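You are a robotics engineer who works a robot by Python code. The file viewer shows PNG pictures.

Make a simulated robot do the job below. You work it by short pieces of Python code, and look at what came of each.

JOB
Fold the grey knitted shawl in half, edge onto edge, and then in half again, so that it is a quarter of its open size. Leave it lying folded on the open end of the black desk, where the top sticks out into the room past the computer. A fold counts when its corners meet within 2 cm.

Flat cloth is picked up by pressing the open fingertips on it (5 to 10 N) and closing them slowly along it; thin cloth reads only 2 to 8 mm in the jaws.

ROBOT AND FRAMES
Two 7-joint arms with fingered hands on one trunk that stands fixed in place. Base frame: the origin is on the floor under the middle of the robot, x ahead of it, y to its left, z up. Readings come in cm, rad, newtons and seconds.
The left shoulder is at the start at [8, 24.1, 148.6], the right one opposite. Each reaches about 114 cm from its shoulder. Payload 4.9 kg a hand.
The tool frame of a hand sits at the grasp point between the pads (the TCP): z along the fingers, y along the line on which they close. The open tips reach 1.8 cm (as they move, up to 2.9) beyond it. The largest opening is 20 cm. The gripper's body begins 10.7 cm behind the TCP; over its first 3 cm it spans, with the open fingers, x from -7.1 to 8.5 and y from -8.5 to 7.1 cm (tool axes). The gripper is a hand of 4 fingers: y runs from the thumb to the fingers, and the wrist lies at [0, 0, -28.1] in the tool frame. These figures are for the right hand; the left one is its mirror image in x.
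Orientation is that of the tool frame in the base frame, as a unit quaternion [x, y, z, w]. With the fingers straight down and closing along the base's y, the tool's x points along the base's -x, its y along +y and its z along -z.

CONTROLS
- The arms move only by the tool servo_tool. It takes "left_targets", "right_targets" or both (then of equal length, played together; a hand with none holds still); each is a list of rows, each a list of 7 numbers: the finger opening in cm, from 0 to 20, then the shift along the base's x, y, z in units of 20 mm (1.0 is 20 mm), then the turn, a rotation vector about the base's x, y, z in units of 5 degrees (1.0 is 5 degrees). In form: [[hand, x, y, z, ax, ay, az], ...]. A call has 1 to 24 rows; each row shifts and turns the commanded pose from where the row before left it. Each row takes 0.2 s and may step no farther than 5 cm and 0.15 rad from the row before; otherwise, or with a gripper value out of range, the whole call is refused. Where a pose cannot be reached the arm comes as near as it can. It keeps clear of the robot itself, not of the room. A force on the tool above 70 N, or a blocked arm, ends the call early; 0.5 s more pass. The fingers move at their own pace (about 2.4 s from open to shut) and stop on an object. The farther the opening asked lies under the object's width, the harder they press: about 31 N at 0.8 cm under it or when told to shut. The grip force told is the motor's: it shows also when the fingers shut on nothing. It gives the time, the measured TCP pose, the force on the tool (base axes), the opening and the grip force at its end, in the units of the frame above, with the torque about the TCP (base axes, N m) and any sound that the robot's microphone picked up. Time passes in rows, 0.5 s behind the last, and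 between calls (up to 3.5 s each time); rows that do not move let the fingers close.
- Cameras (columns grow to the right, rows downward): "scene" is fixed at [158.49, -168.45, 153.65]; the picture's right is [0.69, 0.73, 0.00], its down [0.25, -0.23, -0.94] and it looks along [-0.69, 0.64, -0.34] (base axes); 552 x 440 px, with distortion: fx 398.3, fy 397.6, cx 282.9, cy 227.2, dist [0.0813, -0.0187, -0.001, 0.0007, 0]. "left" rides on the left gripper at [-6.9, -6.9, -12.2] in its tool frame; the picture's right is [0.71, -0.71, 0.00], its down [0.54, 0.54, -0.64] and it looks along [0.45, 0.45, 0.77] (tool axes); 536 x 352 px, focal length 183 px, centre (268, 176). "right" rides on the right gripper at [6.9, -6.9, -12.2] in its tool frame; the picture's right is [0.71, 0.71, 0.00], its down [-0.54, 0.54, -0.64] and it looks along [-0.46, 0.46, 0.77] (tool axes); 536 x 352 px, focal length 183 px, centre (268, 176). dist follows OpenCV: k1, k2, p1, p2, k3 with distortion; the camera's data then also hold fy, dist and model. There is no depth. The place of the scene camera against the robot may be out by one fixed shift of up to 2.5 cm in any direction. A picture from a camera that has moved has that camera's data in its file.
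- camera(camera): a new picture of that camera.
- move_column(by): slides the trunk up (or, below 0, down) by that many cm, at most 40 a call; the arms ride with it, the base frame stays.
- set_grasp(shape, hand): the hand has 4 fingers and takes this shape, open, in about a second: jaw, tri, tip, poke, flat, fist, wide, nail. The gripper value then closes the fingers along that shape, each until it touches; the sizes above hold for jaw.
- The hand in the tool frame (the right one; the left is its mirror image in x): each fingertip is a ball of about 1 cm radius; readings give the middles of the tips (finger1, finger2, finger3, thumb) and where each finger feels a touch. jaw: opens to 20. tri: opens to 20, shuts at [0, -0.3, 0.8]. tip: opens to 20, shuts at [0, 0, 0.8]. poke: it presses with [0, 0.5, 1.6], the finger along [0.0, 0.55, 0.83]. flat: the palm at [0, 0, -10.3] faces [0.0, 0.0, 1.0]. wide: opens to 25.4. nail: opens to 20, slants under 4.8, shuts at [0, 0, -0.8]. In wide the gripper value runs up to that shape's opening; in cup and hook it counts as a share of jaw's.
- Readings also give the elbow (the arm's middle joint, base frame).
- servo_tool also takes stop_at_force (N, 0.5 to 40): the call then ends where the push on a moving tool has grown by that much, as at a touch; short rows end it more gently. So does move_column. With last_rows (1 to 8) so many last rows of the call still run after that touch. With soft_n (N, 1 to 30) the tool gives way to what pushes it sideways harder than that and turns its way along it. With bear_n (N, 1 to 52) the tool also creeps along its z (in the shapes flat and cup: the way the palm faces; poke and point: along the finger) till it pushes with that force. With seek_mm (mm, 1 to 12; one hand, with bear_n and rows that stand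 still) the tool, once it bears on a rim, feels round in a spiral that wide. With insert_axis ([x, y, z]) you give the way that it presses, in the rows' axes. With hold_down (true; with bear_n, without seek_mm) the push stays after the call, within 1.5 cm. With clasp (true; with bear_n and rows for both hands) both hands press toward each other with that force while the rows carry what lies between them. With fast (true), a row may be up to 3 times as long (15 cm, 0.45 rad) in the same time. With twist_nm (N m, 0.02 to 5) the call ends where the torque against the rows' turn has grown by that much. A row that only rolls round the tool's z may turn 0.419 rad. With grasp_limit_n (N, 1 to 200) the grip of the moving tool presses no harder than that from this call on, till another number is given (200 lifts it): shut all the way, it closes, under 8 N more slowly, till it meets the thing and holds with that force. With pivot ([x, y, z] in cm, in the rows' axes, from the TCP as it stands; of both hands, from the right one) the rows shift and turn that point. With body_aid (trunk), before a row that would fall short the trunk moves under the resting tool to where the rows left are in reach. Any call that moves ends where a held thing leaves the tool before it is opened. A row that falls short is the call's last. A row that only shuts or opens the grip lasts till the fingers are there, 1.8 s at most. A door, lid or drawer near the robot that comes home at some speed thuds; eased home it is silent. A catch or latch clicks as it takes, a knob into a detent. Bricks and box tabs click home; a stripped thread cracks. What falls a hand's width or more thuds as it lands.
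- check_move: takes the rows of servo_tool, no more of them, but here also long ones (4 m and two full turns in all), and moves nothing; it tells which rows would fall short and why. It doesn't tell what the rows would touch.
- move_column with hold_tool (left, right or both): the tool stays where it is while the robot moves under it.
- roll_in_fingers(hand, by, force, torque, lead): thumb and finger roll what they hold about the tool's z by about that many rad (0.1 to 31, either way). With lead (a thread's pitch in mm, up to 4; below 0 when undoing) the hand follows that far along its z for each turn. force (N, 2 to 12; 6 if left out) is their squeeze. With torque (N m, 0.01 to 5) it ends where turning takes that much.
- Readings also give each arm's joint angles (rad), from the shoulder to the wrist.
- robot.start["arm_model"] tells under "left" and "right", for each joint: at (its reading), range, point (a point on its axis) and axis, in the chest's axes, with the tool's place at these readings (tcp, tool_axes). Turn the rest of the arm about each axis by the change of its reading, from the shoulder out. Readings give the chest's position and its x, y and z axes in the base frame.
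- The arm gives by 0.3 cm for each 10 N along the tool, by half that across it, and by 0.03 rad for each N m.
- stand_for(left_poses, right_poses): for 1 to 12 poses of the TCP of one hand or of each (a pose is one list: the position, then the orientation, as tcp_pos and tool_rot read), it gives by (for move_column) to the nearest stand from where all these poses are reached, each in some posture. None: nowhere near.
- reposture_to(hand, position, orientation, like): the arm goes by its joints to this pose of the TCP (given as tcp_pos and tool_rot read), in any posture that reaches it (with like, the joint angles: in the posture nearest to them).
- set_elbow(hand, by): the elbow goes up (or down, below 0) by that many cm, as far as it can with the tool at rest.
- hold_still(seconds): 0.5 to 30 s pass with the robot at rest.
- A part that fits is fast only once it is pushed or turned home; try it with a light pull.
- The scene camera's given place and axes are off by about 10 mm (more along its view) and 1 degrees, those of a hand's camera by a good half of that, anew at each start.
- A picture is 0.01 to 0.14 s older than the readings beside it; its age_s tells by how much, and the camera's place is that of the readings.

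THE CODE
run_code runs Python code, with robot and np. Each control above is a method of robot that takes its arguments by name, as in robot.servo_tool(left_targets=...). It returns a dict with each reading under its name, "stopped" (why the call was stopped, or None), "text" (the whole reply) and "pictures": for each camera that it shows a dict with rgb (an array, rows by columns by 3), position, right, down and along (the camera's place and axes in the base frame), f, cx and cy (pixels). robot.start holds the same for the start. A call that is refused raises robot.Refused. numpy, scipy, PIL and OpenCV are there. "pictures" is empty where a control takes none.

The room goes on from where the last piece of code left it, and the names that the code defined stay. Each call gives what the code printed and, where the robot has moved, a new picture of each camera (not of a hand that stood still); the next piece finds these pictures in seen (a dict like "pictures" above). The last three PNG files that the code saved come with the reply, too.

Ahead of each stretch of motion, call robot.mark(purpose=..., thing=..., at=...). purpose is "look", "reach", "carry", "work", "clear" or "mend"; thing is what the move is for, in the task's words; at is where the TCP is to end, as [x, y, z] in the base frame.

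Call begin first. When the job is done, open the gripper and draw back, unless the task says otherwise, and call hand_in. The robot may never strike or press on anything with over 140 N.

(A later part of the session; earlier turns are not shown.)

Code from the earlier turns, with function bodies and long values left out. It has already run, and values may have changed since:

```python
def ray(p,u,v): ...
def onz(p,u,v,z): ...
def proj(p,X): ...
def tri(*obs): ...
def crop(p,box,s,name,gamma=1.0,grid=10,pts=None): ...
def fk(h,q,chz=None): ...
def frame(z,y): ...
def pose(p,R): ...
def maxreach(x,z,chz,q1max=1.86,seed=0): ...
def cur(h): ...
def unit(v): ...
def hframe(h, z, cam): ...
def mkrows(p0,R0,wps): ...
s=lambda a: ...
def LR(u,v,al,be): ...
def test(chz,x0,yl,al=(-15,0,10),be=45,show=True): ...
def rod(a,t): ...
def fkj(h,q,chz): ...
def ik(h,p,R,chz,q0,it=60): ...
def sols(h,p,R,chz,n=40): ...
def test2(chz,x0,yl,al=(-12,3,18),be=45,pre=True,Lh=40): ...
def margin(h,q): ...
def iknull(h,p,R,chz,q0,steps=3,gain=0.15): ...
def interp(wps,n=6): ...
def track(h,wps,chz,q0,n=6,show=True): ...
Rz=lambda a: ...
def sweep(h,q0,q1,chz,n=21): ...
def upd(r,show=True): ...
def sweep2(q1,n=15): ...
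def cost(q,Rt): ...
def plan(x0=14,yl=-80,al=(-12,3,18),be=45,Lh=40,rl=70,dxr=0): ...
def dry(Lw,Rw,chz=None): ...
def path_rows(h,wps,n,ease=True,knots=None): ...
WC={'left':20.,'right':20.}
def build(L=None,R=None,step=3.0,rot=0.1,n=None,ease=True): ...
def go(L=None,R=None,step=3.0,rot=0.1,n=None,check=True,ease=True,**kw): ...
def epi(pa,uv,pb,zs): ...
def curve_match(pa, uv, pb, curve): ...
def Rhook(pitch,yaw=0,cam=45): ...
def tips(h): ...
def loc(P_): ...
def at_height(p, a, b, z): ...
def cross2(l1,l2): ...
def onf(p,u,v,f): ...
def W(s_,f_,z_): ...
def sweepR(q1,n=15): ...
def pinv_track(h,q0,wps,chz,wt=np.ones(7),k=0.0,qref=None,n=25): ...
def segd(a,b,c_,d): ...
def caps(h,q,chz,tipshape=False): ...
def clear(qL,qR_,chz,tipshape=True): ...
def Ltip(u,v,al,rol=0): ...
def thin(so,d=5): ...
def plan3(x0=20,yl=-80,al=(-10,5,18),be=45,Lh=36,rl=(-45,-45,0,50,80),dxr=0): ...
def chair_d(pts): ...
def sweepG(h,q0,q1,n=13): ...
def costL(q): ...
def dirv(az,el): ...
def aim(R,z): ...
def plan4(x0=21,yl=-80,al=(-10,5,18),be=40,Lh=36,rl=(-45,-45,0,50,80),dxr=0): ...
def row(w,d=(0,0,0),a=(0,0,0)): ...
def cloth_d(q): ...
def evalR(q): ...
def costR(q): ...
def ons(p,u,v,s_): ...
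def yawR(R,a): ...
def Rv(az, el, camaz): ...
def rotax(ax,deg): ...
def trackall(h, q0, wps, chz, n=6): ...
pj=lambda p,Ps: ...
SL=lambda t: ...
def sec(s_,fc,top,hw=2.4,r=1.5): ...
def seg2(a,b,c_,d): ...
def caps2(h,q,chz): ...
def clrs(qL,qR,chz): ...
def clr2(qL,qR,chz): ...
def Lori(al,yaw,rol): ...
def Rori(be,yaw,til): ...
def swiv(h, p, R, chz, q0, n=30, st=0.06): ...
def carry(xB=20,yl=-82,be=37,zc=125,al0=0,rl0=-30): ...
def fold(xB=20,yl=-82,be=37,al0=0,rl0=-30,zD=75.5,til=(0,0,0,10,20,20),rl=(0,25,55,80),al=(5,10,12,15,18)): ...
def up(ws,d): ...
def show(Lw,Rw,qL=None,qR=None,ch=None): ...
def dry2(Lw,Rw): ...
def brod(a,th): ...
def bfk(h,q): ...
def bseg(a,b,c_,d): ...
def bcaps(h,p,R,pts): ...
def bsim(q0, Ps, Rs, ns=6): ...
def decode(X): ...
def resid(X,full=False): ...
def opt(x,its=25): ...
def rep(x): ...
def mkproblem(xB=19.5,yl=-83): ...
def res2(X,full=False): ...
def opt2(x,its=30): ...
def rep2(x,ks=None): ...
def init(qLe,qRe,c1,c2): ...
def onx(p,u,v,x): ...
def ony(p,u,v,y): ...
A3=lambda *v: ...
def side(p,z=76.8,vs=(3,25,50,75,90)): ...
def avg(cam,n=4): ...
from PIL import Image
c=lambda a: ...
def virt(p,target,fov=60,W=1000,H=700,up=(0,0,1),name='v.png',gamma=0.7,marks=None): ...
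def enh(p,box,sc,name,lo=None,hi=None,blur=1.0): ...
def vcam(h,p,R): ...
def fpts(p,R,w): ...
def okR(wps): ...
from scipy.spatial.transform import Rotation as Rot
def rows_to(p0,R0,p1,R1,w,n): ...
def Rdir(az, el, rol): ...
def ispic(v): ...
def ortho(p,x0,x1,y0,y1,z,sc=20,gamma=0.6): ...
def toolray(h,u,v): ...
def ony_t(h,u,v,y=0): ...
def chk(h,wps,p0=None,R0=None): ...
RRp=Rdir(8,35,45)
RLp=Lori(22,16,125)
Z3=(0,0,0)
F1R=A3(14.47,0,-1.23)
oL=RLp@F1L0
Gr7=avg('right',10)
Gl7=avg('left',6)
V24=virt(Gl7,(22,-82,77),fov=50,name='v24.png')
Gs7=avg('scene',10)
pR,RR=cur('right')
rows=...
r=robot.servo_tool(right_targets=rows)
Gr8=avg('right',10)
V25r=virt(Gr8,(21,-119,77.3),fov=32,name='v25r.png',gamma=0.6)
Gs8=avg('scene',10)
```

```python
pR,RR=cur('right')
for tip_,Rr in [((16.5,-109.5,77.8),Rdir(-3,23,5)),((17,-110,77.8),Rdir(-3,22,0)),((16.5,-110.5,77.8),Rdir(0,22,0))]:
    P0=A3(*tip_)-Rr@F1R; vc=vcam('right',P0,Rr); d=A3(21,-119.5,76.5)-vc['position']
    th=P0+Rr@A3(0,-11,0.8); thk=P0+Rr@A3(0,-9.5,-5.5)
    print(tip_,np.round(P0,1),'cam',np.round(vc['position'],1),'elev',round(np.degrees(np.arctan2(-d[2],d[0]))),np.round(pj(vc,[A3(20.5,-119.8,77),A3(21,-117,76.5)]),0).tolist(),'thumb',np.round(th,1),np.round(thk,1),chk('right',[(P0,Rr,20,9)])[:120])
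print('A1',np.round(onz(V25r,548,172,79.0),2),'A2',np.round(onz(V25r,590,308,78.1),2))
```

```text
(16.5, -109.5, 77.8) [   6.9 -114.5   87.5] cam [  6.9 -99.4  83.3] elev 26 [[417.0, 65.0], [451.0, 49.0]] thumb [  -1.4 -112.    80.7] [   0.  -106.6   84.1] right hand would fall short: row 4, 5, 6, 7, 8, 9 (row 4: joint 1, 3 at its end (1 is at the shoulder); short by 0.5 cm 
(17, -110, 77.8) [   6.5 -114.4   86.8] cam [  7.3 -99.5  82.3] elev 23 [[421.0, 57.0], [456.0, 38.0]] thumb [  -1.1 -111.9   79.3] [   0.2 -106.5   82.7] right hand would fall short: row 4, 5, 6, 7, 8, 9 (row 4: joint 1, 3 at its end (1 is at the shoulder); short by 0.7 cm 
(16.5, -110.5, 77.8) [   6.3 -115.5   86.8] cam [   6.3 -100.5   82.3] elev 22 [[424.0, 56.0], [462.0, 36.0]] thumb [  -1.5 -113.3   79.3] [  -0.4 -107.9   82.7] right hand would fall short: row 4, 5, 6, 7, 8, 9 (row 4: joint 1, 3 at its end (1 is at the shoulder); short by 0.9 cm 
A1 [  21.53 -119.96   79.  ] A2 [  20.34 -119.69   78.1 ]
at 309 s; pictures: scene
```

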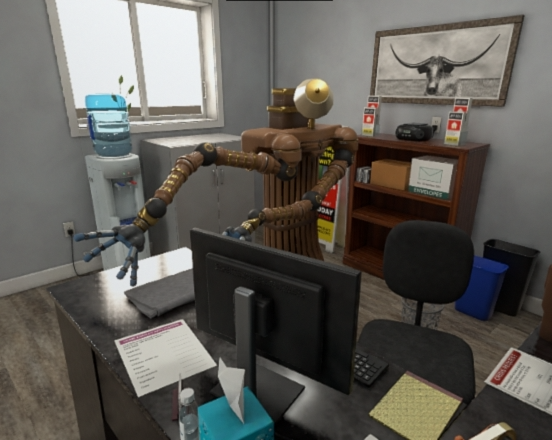

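```python
for tip_,Rr in [((17,-110.5,77.8),Rdir(-10,24,5)),((17,-111,77.8),Rdir(-14,24,5)),((17,-111,77.8),Rdir(-10,26,10)),((17,-112,77.8),Rdir(-8,24,8)),((17,-111,77.8),Rdir(-14,22,0)),((16,-111,77.8),Rdir(-18,24,5))]:
    P0=A3(*tip_)-Rr@F1R; vc=vcam('right',P0,Rr); d=A3(21,-119.5,76.5)-vc['position']
    th=P0+Rr@A3(0,-11,0.8); thk=P0+Rr@A3(0,-9.5,-5.5)
    print(tip_,np.round(P0,1),'cam',np.round(vc['position'],1),'elev',round(np.degrees(np.arctan2(-d[2],d[0]))),np.round(pj(vc,[A3(20.5,-119.8,77),A3(21,-117,76.5)]),0).tolist(),'thumb',np.round(th,1),chk('right',[(P0,Rr,20,9)])[:120])
print('with fingers shut')
F1R0=A3(11.5,0,0.67)
for P0,Rr in [(A3(11,-121,84.3),Rdir(0,28,0)),(A3(11,-124,84.3),Rdir(0,28,0)),(A3(10,-116,84.6),Rdir(-5,26,0))]:
    vc=vcam('right',P0,Rr); d=A3(21,-119.5,76.5)-vc['position']
    print(np.round(P0+Rr@F1R0,1),'cam',np.round(vc['position'],1),'elev',round(np.degrees(np.arctan2(-d[2],d[0]))),np.round(pj(vc,[A3(20.5,-119.8,77),A3(21,-117,76.5),P0+Rr@F1R0]),0).tolist(),chk('right',[(P0,Rr,20,9)])[:120])
```

```text
(17, -110.5, 77.8) [   6.9 -114.4   87.4] cam [  8.6 -99.4  83.5] elev 30 [[436.0, 63.0], [473.0, 43.0]] thumb [  -1.1 -110.9   80.6] right hand would fall short: row 6, 7, 8, 9 (row 6: joint 1, 3 at its end (1 is at the shoulder); short by 1.9 cm and 0.
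(17, -111, 77.8) [   6.6 -114.2   87.4] cam [  9.4 -99.4  83.5] elev 31 [[450.0, 60.0], [490.0, 38.0]] thumb [  -1.  -110.1   80.6] right hand would fall short: row 7, 8, 9 (row 7: joint 1, 3 at its end (1 is at the shoulder); short by 2.0 cm and 0.105
(17, -111, 77.8) [   7.7 -115.8   87.9] cam [   8.7 -100.5   84.6] elev 33 [[433.0, 70.0], [472.0, 50.0]] thumb [  -0.8 -112.2   81.9] right hand would fall short: row 7, 8, 9 (row 7: joint 1, 3 at its end (1 is at the shoulder); short by 1.4 cm and 0.07 
(17, -112, 77.8) [   7.6 -116.6   87.9] cam [   8.3 -101.4   84. ] elev 31 [[441.0, 60.0], [486.0, 38.0]] thumb [  -0.9 -113.4   81.5] right hand would fall short: row 6, 7, 8, 9 (row 6: joint 1, 3 at its end (1 is at the shoulder); short by 0.9 cm and 0.
(17, -111, 77.8) [   5.9 -113.4   86.8] cam [  9.5 -98.8  82.3] elev 27 [[458.0, 50.0], [499.0, 26.0]] thumb [  -1.2 -109.4   79.3] right hand would fall short: row 6, 7, 8, 9 (row 6: joint 1, 3 at its end (1 is at the shoulder); short by 2.1 cm and 0.
(16, -111, 77.8) [   5.4 -113.5   87.4] cam [  9.3 -98.9  83.5] elev 31 [[476.0, 59.0], [521.0, 35.0]] thumb [  -1.9 -108.8   80.6] right hand would fall short: row 7, 9 (row 7: joint 1, 3 at its end (1 is at the shoulder); short by 1.2 cm and 0.052 ra
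with fingers shut
[  19.1 -117.8   76.8] cam [  11.  -105.6   81.4] elev 26 [[402.0, 74.0], [449.0, 47.0], [404.0, 59.0]] every row is in reach
[  19.1 -120.8   76.8] cam [  11.  -108.6   81.4] elev 26 [[442.0, 55.0], [523.0, 10.0], [404.0, 59.0]] every row is in reach
[  18.4 -113.8   77. ] cam [  11.3 -100.8   81.2] elev 26 [[387.0, 84.0], [415.0, 67.0], [404.0, 59.0]] right hand would fall short: row 7, 8, 9 (row 7: joint 1, 3 at its end (1 is at the shoulder); short by 0.9 cm and 0.052
at 309 s; pictures: scene
```

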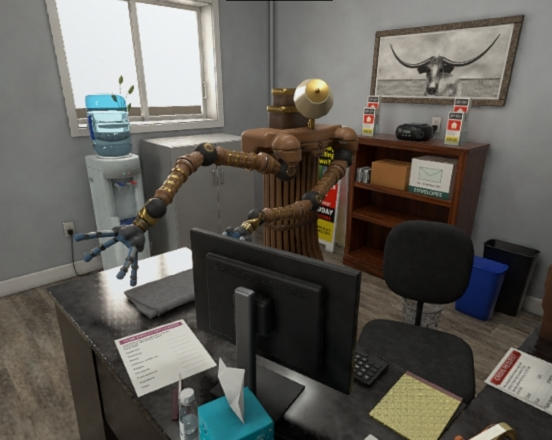

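```python
for tip_,Rr in [((17,-112,77.6),Rdir(0,25,12)),((17.5,-112.5,77.6),Rdir(2,24,8)),((17.5,-113,77.6),Rdir(4,24,8)),((17.5,-113,77.6),Rdir(2,22,3)),((17.8,-113.5,77.6),Rdir(0,20,0)),((17.8,-113.5,77.6),Rdir(4,20,0))]:
    P0=A3(*tip_)-Rr@F1R; vc=vcam('right',P0,Rr); d=A3(21,-119.5,76.5)-vc['position']
    th=P0+Rr@A3(0,-11,0.8)
    print(tip_,np.round(P0,1),'cam',np.round(vc['position'],1),'elev',round(np.degrees(np.arctan2(-d[2],d[0]))),np.round(pj(vc,[A3(20.5,-119.8,77),A3(21.5,-118,76.3)]),0).tolist(),'thumb',np.round(th,1),chk('right',[(P0,Rr,20,9)])[:150])
```

```text
(17, -112, 77.6) [   9.1 -118.2   88.1] cam [   7.1 -103.2   84.6] elev 30 [[418.0, 68.0], [453.0, 54.0]] thumb [  -0.1 -116.4   82.3] right hand would fall short: row 6, 7, 8, 9 (row 6: joint 1, 3 at its end (1 is at the shoulder); short by 1.2 cm and 0.052 rad; another posture of th
(17.5, -112.5, 77.6) [   9.  -118.6   87.7] cam [   7.1 -103.6   83.8] elev 28 [[419.0, 60.0], [455.0, 44.0]] thumb [   0.2 -117.    81.3] right hand would fall short: row 5, 6, 7, 8, 9 (row 5: joint 1, 3 at its end (1 is at the shoulder); short by 0.4 cm and 0.017 rad; another posture of
(17.5, -113, 77.6) [   9.2 -119.4   87.7] cam [   6.8 -104.5   83.8] elev 27 [[420.0, 58.0], [459.0, 41.0]] thumb [   0.3 -118.1   81.3] right hand would fall short: row 5, 6, 7, 8, 9 (row 5: joint 1, 3 at its end (1 is at the shoulder); short by 0.4 cm and 0.017 rad; another posture of
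(17.5, -113, 77.6) [   8.  -118.5   87.1] cam [   7.  -103.6   82.6] elev 24 [[429.0, 51.0], [469.0, 32.0]] thumb [  -0.2 -116.8   80. ] right hand would fall short: row 5, 6, 7, 8, 9 (row 5: joint 1, 3 at its end (1 is at the shoulder); short by 1.2 cm and 0.07 rad; another posture of 
(17.8, -113.5, 77.6) [   7.6 -118.2   86.8] cam [   7.6 -103.4   81.8] elev 22 [[439.0, 43.0], [482.0, 20.0]] thumb [  -0.2 -116.2   79.2] right hand would fall short: row 5, 6, 7, 8, 9 (row 5: joint 1, 3 at its end (1 is at the shoulder); short by 1.5 cm and 0.087 rad; another posture of
(17.8, -113.5, 77.6) [   7.9 -118.9   86.8] cam [   6.9 -104.1   81.8] elev 21 [[431.0, 44.0], [473.0, 22.0]] thumb [   0.  -117.5   79.2] right hand would fall short: row 5, 6, 7, 8, 9 (row 5: joint 1, 3 at its end (1 is at the shoulder); short by 1.4 cm and 0.087 rad; another posture of
at 309 s; pictures: scene
```

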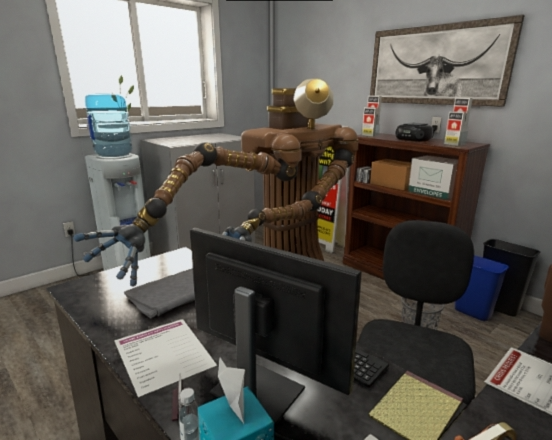

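```python
robot.mark(purpose="look",thing="corners of the folded shawl",at=[12,-124,82])
R1=Rdir(2,30,30); p1=A3(12,-124,82)
Rm=Rot.from_rotvec(Rot.from_matrix(R1@RRp.T).as_rotvec()*0.55).as_matrix()@RRp
pm=A3(14.8,-124.8,87.6)
rows=rows_to(pR,RRp,pm,Rm,3,7)+rows_to(pm,Rm,p1,R1,3,6)
t=robot.check_move(right_targets=rows)['text'].split('\n')[0]; print(t)
if t.startswith('every'):
    r=robot.set_grasp(shape='jaw',hand='right'); upd(r); print(np.round(tips('right'),1))
    r=robot.servo_tool(right_targets=rows); upd(r); WC['right']=3
    Gr9=avg('right',10)
    V26=virt(Gr9,(21,-118.5,77.3),fov=26,name='v26.png',gamma=0.55)
```

```text
every row is in reach
t 310.2 stopped None chest [0.18, -0.72, 109.8]
  left [30.47, -82.86, 83.48] F [0.9, 0.0, 4.0] w 0.0 g 30.8 q [-1.241, 1.11, -0.478, 0.642, 0.012, -0.545, -0.15] elb [19.83, -16.21, 93.14]
  right [18.74, -124.4, 89.51] F [0.5, 0.2, 0.1] w 19.97 g 0.1 q [1.873, 1.88, -2.269, 1.108, 1.215, -0.4, -0.363] elb [-1.78, -66.56, 120.97]
   left_still pressing with : 4
[[  18.1 -118.8   80. ]
 [  29.6 -123.6   89. ]
 [  19.7 -131.3   97.9]
 [   8.  -126.6   89.1]]
t 313.2 stopped None chest [0.14, -0.57, 109.54]
  left [30.46, -82.86, 83.48] F [0.5, -0.2, 3.3] w 0.0 g 31.2 q [-1.239, 1.11, -0.478, 0.648, 0.016, -0.55, -0.154] elb [19.8, -16.15, 93.0]
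  right [11.75, -123.95, 81.84] F [0.2, -1.3, 0.1] w 3.17 g 0.1 q [1.873, 1.85, -2.475, 1.175, 0.581, -0.386, 0.668] elb [-2.8, -66.92, 118.93]
   left_still pressing with : 4
   right joints allow a turn about the tool's z of : [2.269, -3.665]
at 313 s; pictures: scene, right, v26.png
```

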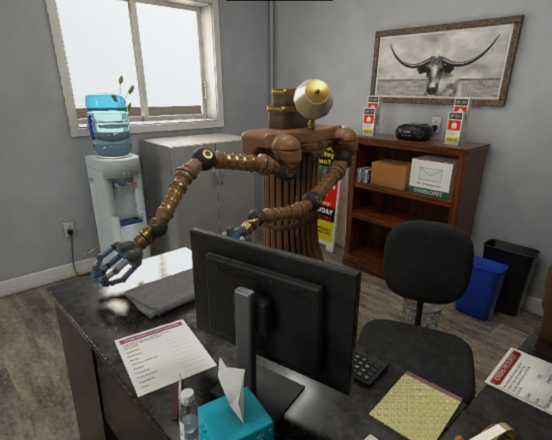

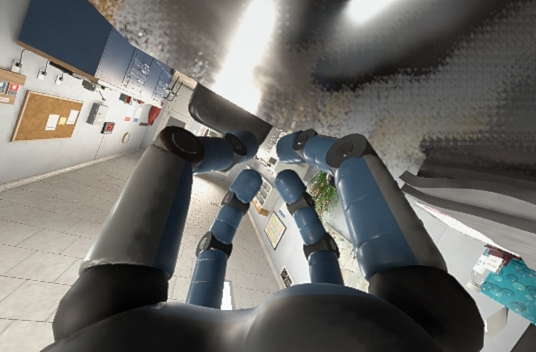

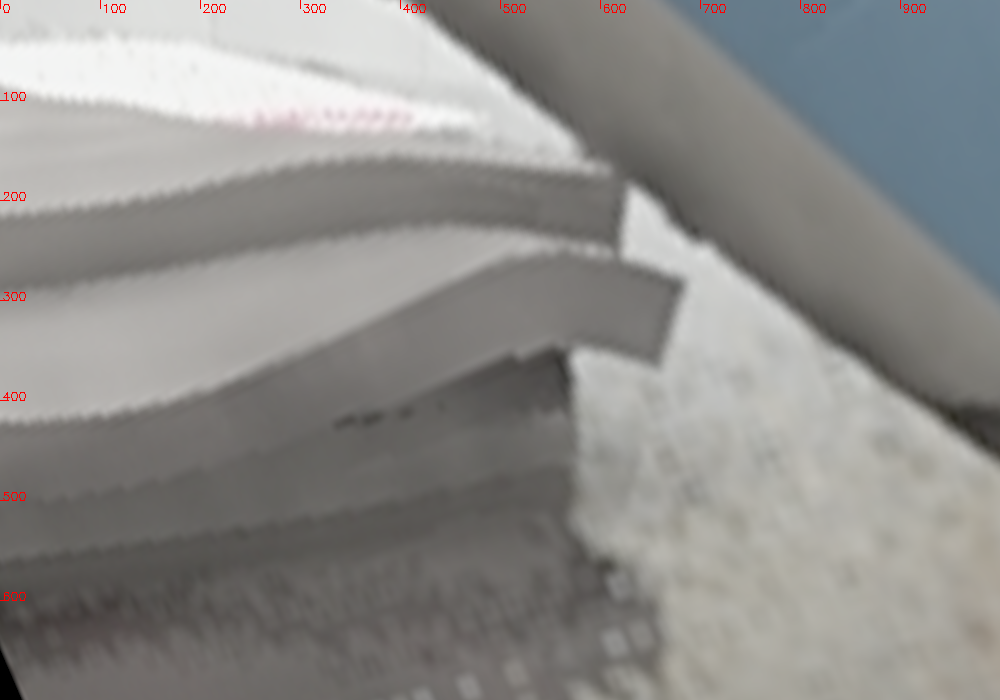

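```python
Gr9=avg('right',16)
V26=virt(Gr9,(21,-118.5,77.3),fov=26,name='v26.png',gamma=0.55)
Vz=virt(Gr9,(21,-119,77),fov=13,name='v26z.png',gamma=1.0)
a=Vz['rgb'].astype(float).mean(2); b=np.clip((a-15)/(80-15),0,1)*255
Image.fromarray(b.astype(np.uint8)).save('v26z.png')
print('A1 top',tri((V26,628,175),(V25r,548,172)),'bot',tri((V26,620,250),(V25r,541,225)))
print('A2 top',tri((V26,685,284),(V25r,590,308)),'bot',tri((V26,660,366),(V25r,567,366)))
for z in (75.8,76.0,76.1,76.2): print(z,'B1 bottom',np.round(onz(V26,578,462,z),2),'edge',np.round(onz(V26,300,520,z),2),np.round(onz(V26,20,560,z),2))
for x in (20.5,21,21.5,22,22.5): print(x,'B1top',np.round(onx(V26,578,410,x),2),'B2',np.round(onx(V26,570,375,x),2))
```

```text
A1 top (array([  22.  , -120.36,   78.49]), [0.05791413715501959, 0.057914137155004]) bot (array([  21.9 , -120.22,   77.85]), [0.05920694443313794, 0.05920694443310316])
A2 top (array([  20.58, -119.95,   77.77]), [0.055536017095656406, 0.05553601709564856]) bot (array([  20.49, -119.62,   77.14]), [0.07148490031309468, 0.07148490031308828])
75.8 B1 bottom [  22.51 -120.27   75.8 ] edge [  22.13 -117.25   75.8 ] [  22.27 -114.89   75.8 ]
76.0 B1 bottom [  21.87 -119.84   76.  ] edge [  21.5  -116.94   76.  ] [  21.64 -114.68   76.  ]
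76.1 B1 bottom [  21.55 -119.63   76.1 ] edge [  21.19 -116.78   76.1 ] [  21.32 -114.57   76.1 ]
76.2 B1 bottom [  21.23 -119.41   76.2 ] edge [  20.88 -116.63   76.2 ] [  21.   -114.46   76.2 ]
20.5 B1top [  20.5  -118.92   76.85] B2 [  20.5  -118.84   77.15]
21 B1top [  21.   -119.26   76.71] B2 [  21.   -119.18   77.02]
21.5 B1top [  21.5  -119.59   76.57] B2 [  21.5  -119.51   76.89]
22 B1top [  22.   -119.93   76.43] B2 [  22.   -119.84   76.76]
22.5 B1top [  22.5  -120.26   76.29] B2 [  22.5  -120.17   76.63]
at 313 s; pictures: v26.png, v26z.png
```

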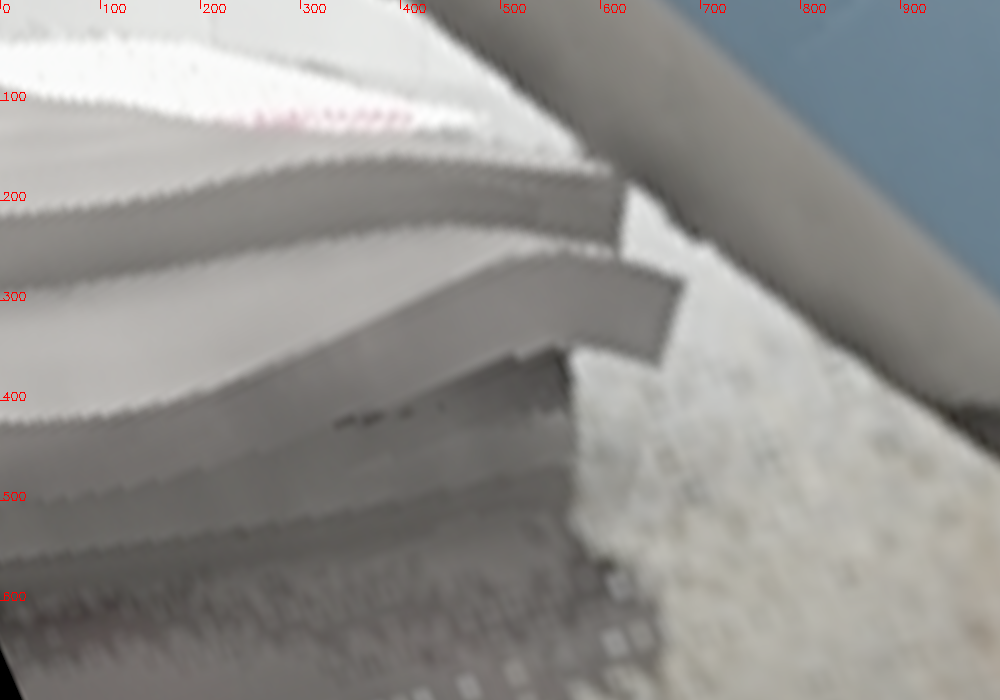

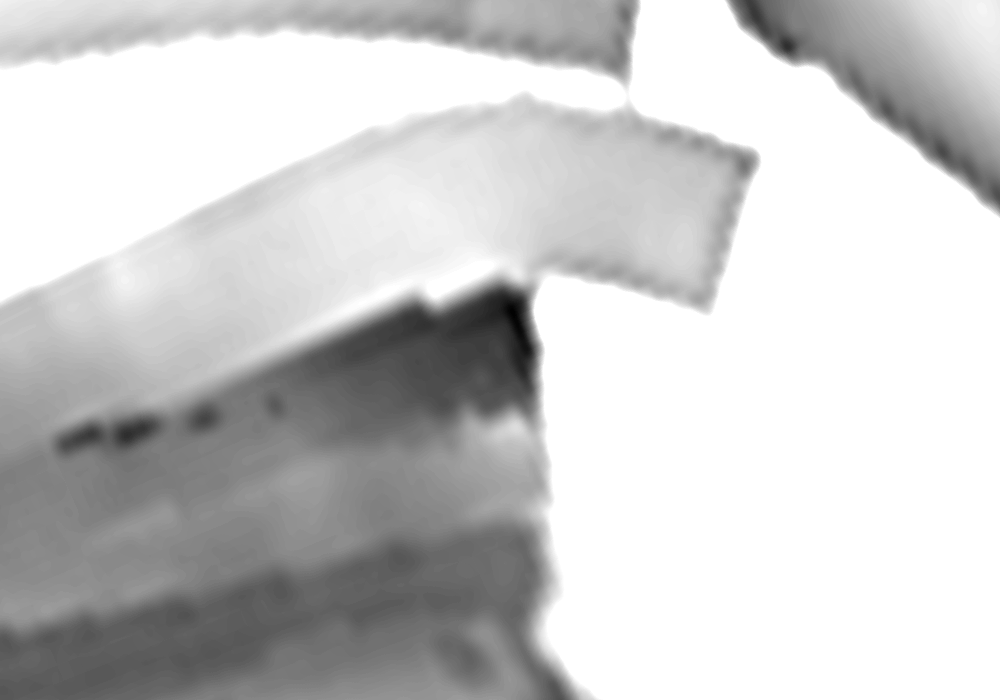

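```python
robot.mark(purpose="clear",thing="near corner of the shawl",at=[29,-76.3,85.7])
Lw=[(A3(20.7,-83.5,80.6)-oL,RLp,0),(A3(19.8,-80.3,81.0)-oL,RLp,0),(A3(19.3,-77.0,79.6)-oL,RLp,0)]
r=go(L=Lw,n=9)
print(np.round(tips('left')[0],2))
Gl8=avg('left',10)
V27=virt(Gl8,(23,-81,77),fov=45,name='v27.png')
Gr10=avg('right',10)
V28=virt(Gr10,(21,-118.5,77.3),fov=26,name='v28.png',gamma=0.55)
```

```text
t 315.4 stopped None chest [0.16, -0.56, 109.54]
  left [29.04, -76.12, 86.02] F [1.0, -0.7, 0.4] w 0.0 g 31.3 q [-1.133, 0.911, -0.504, 1.136, -0.007, -0.826, -0.197] elb [22.04, -10.95, 84.75]
  right [11.84, -123.92, 81.88] F [-0.3, -0.5, 0.1] w 3.04 g 0.0 q [1.874, 1.848, -2.475, 1.173, 0.581, -0.386, 0.667] elb [-2.65, -66.67, 118.93]
   left joints allow a turn about the tool's z of : [4.538, -3.665]
[ 19.52 -77.    79.49]
at 315 s; pictures: scene, left, v27.png, v28.png
```

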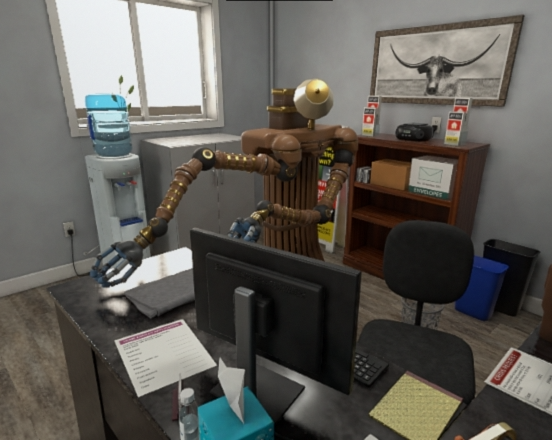

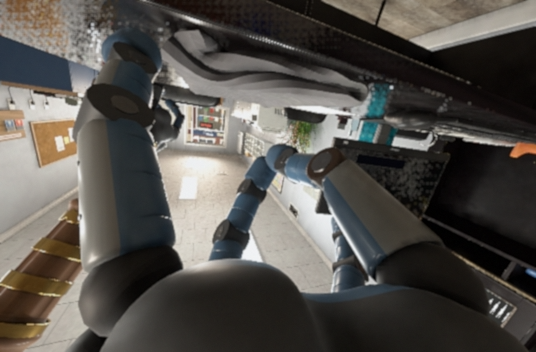

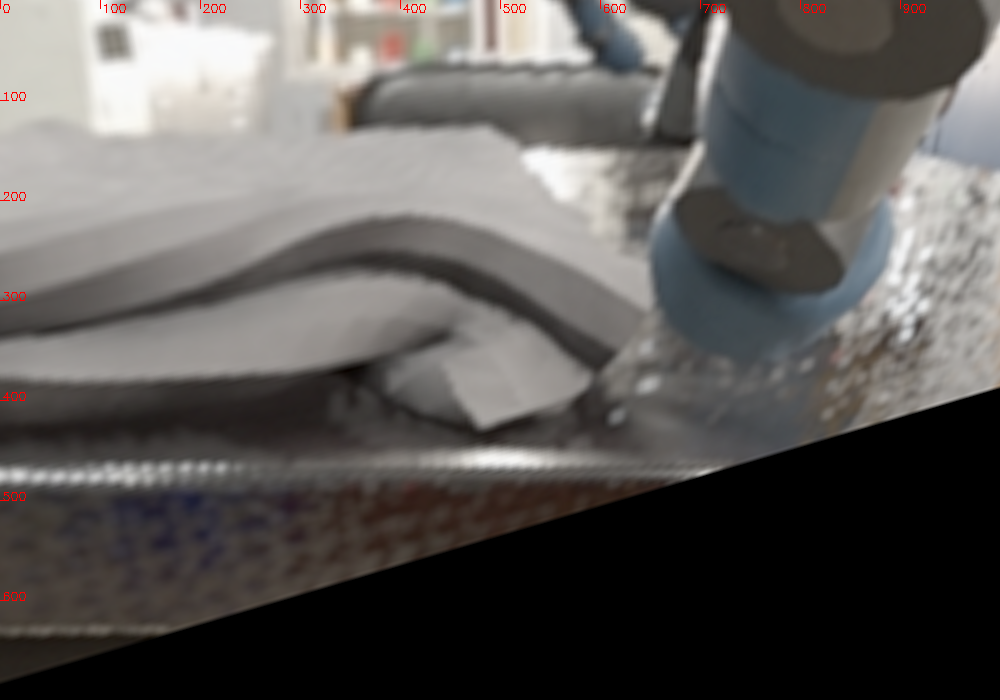

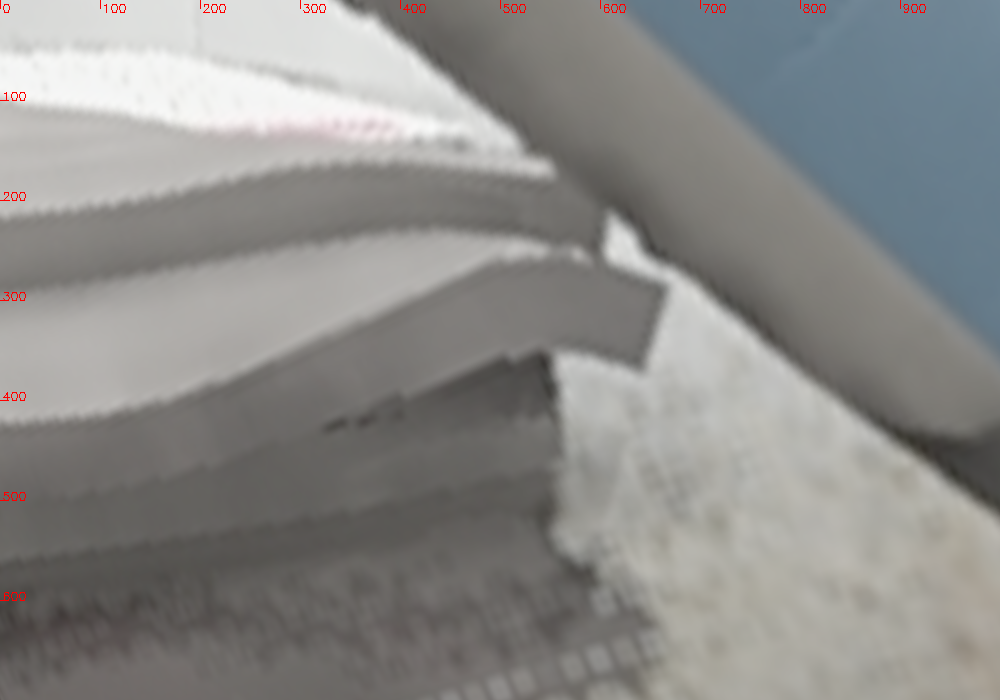

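```python
Gl8=avg('left',16)
V27=virt(Gl8,(23,-81,77),fov=45,name='v27.png')
V27z=virt(Gl8,(22.5,-81,77),fov=24,name='v27z.png')
print(np.round(Gl8['position'],1),np.round(Gl7['position'],1))
print('Q',tri((V27,483,428),(V24,402,484)),[np.round(onz(V27,483,428,z),2) for z in (75.6,75.8,76)])
print('L2 edge end',tri((V27,592,378),(V24,530,425)))
print('Pbot',tri((V27,603,368),(V24,545,425)),'Ptop',tri((V27,648,316),(V24,600,370)))
print('desk edge',[np.round(onz(V27,500,465,z),2) for z in (75.6,75.8)])
for y in (-80.5,-81,-81.5,-82,-82.5): print(y,np.round(ony(V27,625,342,y),2),np.round(ony(V27,483,428,y),2))
```

```text
[ 23.5 -62.1  81.6] [ 24.9 -69.1  79.2]
Q (array([ 23.26, -81.91,  75.39]), [0.013216539581559878, 0.013216539581558048]) [array([ 23.27, -81.29,  75.6 ]), array([ 23.28, -80.65,  75.8 ]), array([ 23.29, -80.01,  76.  ])]
L2 edge end (array([ 21.2 , -83.71,  75.7 ]), [0.09367080049055805, 0.09367080049053374])
Pbot (array([ 21.  , -83.67,  75.8 ]), [0.19139924989860874, 0.19139924989859358]) Ptop (array([ 20.13, -83.93,  76.62]), [0.2931895337141645, 0.29318953371414896])
desk edge [array([ 23.04, -79.41,  75.6 ]), array([ 23.06, -78.83,  75.8 ])]
-80.5 [ 21.05 -80.5   77.24] [ 23.28 -80.5   75.85]
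-81 [ 20.99 -81.    77.12] [ 23.28 -81.    75.69]
-81.5 [ 20.92 -81.5   77.  ] [ 23.27 -81.5   75.53]
-82 [ 20.85 -82.    76.88] [ 23.26 -82.    75.38]
-82.5 [ 20.78 -82.5   76.77] [ 23.26 -82.5   75.22]
at 315 s; pictures: v27.png, v27z.png
```

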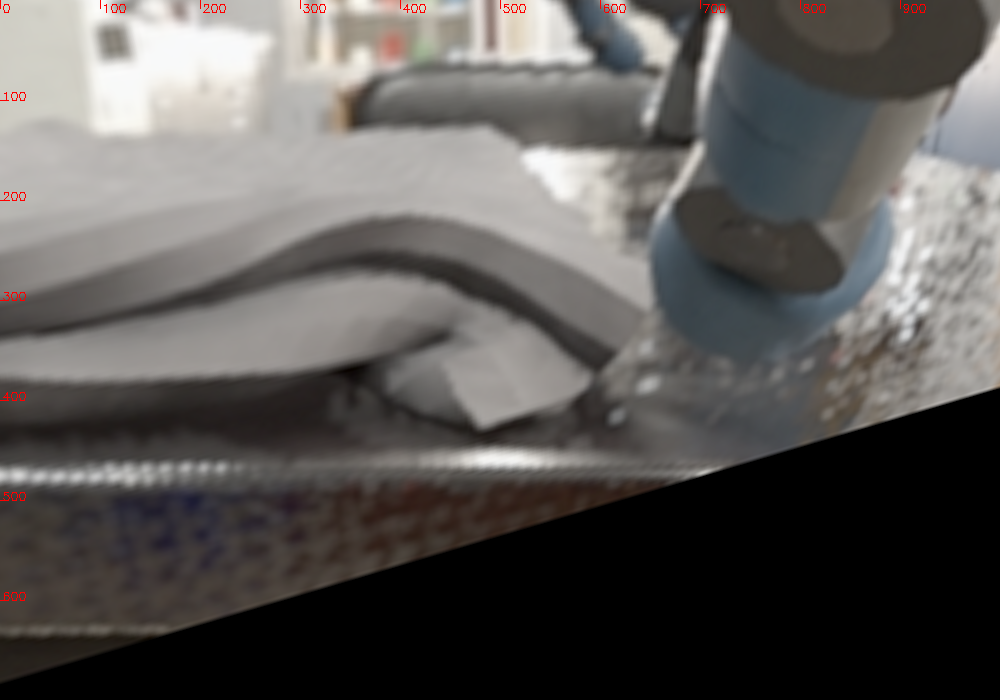

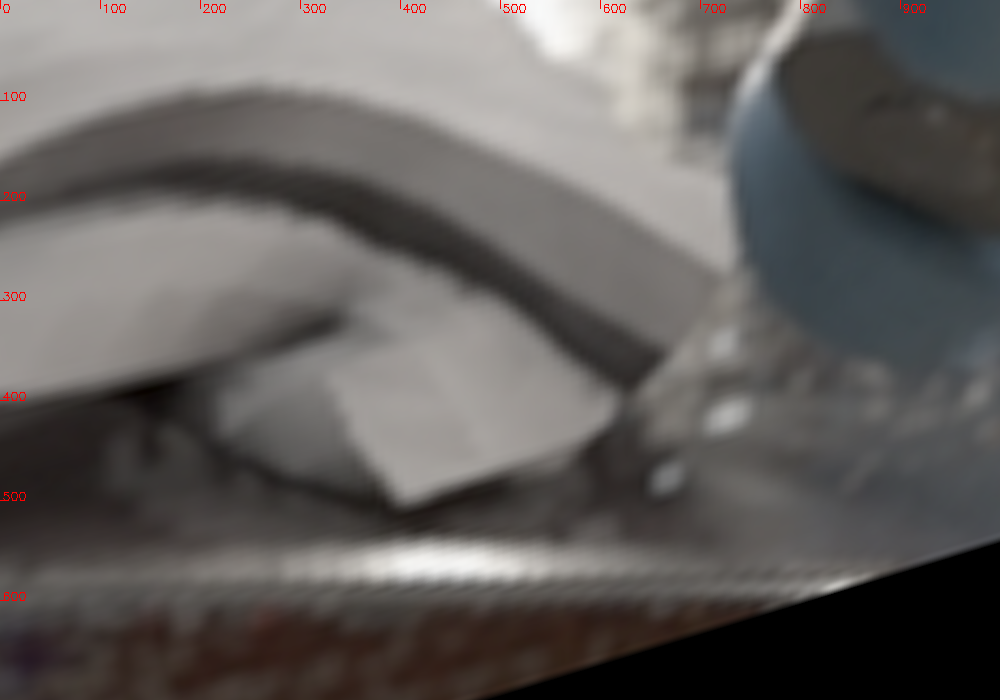

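```python
robot.mark(purpose="mend",thing="pleated near corner of the shawl",at=np.round(A3(21.0,-80.9,77.4)-oL,1).tolist())
pL,RL=cur('left')
oLm=tips('left')[0]-pL; print(np.round(oLm,2),np.round(oL,2))
Lw=[(A3(22.4,-78.0,78.9)-oL,RLp,0),(A3(23.3,-79.8,78.2)-oL,RLp,0),(A3(23.3,-80.9,77.65)-oL,RLp,0)]
r=go(L=Lw,n=9)
print(np.round(tips('left')[0],2))
rows=[row(0,(0,0,-0.15),Z3)]*2+[row(0,(0,0,0),Z3)]*3
r=robot.servo_tool(left_targets=rows,bear_n=5,insert_axis=[0,0,-1],hold_down=True); upd(r)
print(np.round(tips('left')[0],2))
Gl9=avg('left',10)
V29=virt(Gl9,(23,-81,77),fov=45,name='v29.png')
```

```text
[-9.52 -0.88 -6.53] [-9.6  -0.82 -6.39]
t 317.7 stopped None chest [0.16, -0.57, 109.54]
  left [32.98, -80.05, 83.98] F [-1.1, 1.0, 0.1] w 0.0 g 30.7 q [-1.159, 1.026, -0.489, 0.841, 0.065, -0.642, -0.225] elb [22.39, -13.52, 89.55]
  right [11.83, -123.92, 81.89] F [-0.8, 0.3, -0.3] w 3.04 g 0.0 q [1.874, 1.848, -2.475, 1.175, 0.581, -0.387, 0.667] elb [-2.77, -66.8, 118.73]
   left joints allow a turn about the tool's z of : [4.538, -4.363]
[ 23.33 -80.95  77.65]
t 319.0 stopped None chest [0.15, -0.54, 109.54]
  left [32.82, -80.03, 83.25] F [0.0, 0.9, 3.3] w 0.0 g 31.1 q [-1.161, 1.021, -0.487, 0.836, 0.068, -0.632, -0.222] elb [22.24, -13.46, 89.46]
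  right [11.83, -123.91, 81.88] F [0.3, 0.4, 0.6] w 3.04 g 0.0 q [1.874, 1.848, -2.475, 1.173, 0.581, -0.386, 0.667] elb [-2.26, -66.74, 118.42]
   left_mean force : [-0.06, 0.54, 3.01]
   left_still pressing with : 5
   right_mean force : [0.03, -0.02, -0.07]
   left joints allow a turn about the tool's z of : [4.538, -4.363]
[ 23.05 -81.    77.34]
at 319 s; pictures: scene, left, v29.png
```

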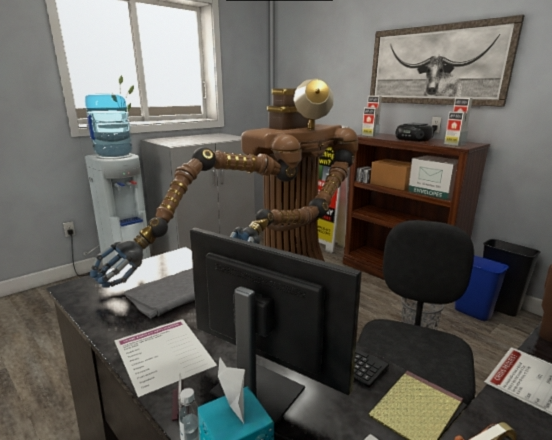

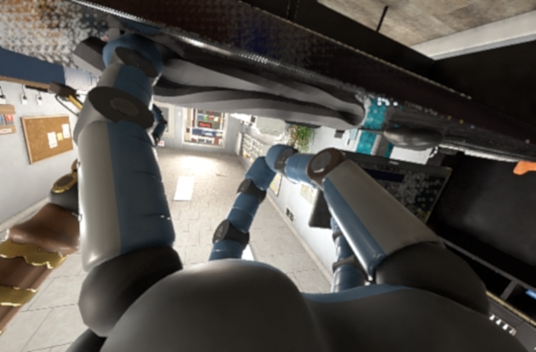

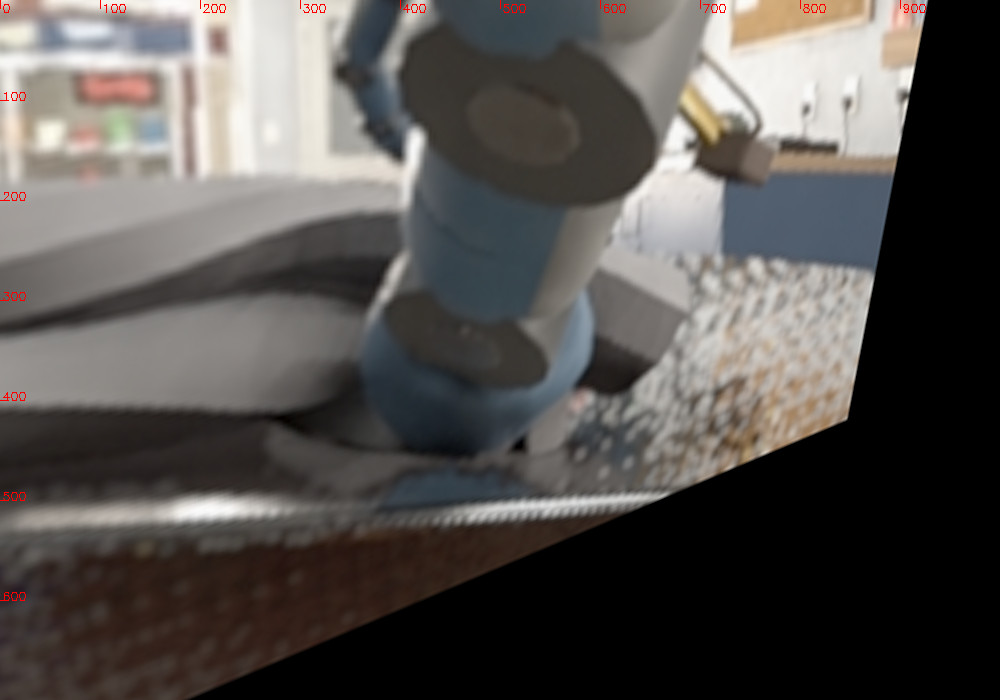

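```python
rows=[row(0,(-0.2,0,0),Z3)]+[row(0,(-0.4,0,0),Z3)]*5+[row(0,(-0.2,0,0),Z3)]+[row(0,(0,0,0),Z3)]
r=robot.servo_tool(left_targets=rows,bear_n=5,insert_axis=[0,0,-1],hold_down=True); upd(r)
print(np.round(tips('left')[0],2))
Gl10=avg('left',10)
V30=virt(Gl10,(23,-81,77),fov=45,name='v30.png')
```

```text
t 320.7 stopped None chest [0.15, -0.54, 109.54]
  left [30.54, -80.08, 83.3] F [1.1, 0.1, 3.6] w 0.0 g 30.5 q [-1.185, 1.005, -0.483, 0.862, 0.016, -0.651, -0.175] elb [21.09, -13.53, 88.62]
  right [11.83, -123.92, 81.89] F [-0.2, -0.6, 0.7] w 3.04 g 0.2 q [1.874, 1.848, -2.475, 1.173, 0.581, -0.386, 0.667] elb [-2.26, -66.74, 118.42]
   left_still pressing with : 5
   left joints allow a turn about the tool's z of : [4.538, -4.363]
[ 21.11 -81.13  77.5 ]
at 321 s; pictures: scene, left, v30.png
```

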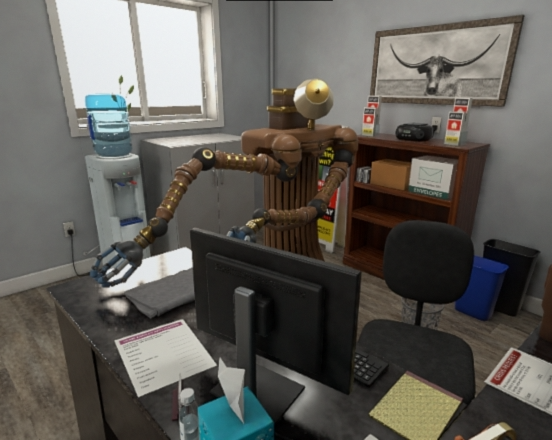

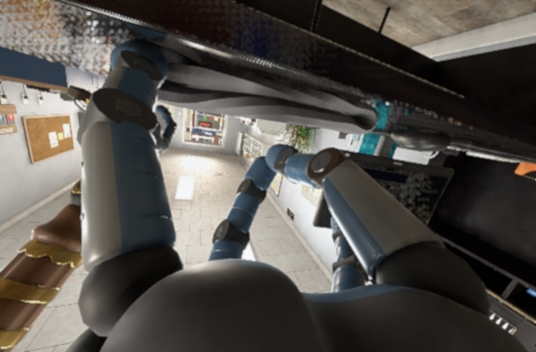

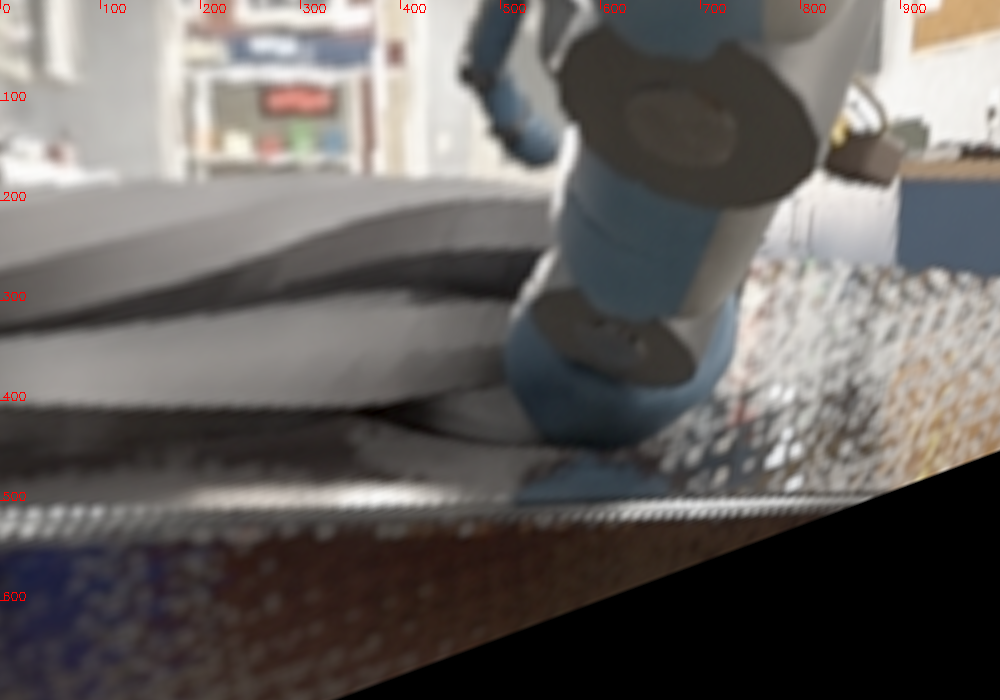

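```python
robot.mark(purpose="clear",thing="near corner of the shawl",at=[27,-74.5,87.2])
rows=[row(0,(0.1,0.1,0.5),Z3),row(0,(0,0.5,0.6),Z3),row(0,(-0.2,1.0,0.6),Z3),row(0,(-0.7,1.3,0.7),Z3),row(0,(-1.1,1.3,0.7),Z3),row(0,(-1.0,0.9,0.5),Z3),row(0,(-0.6,0.5,0.3),Z3)]
r=robot.servo_tool(left_targets=rows); upd(r)
print(np.round(tips('left')[0],2))
Gl11=avg('left',14)
V31=virt(Gl11,(23,-81,77),fov=45,name='v31.png')
V31z=virt(Gl11,(22,-81.3,77),fov=24,name='v31z.png')
Gr11=avg('right',10)
V32=virt(Gr11,(21,-118.5,77.3),fov=26,name='v32.png',gamma=0.55)
```

```text
t 322.4 stopped None chest [0.13, -0.55, 109.54]
  left [26.98, -74.4, 86.8] F [1.1, -0.1, 0.1] w 0.0 g 30.6 q [-1.134, 0.871, -0.501, 1.237, -0.021, -0.892, -0.178] elb [21.62, -9.88, 83.45]
  right [11.83, -123.92, 81.88] F [0.9, -0.3, -0.2] w 3.04 g 0.1 q [1.874, 1.848, -2.475, 1.173, 0.581, -0.386, 0.667] elb [-2.26, -66.74, 118.42]
   left joints allow a turn about the tool's z of : [4.538, -3.491]
[ 17.31 -75.13  80.46]
at 322 s; pictures: scene, left, v31.png, v31z.png, v32.png
```

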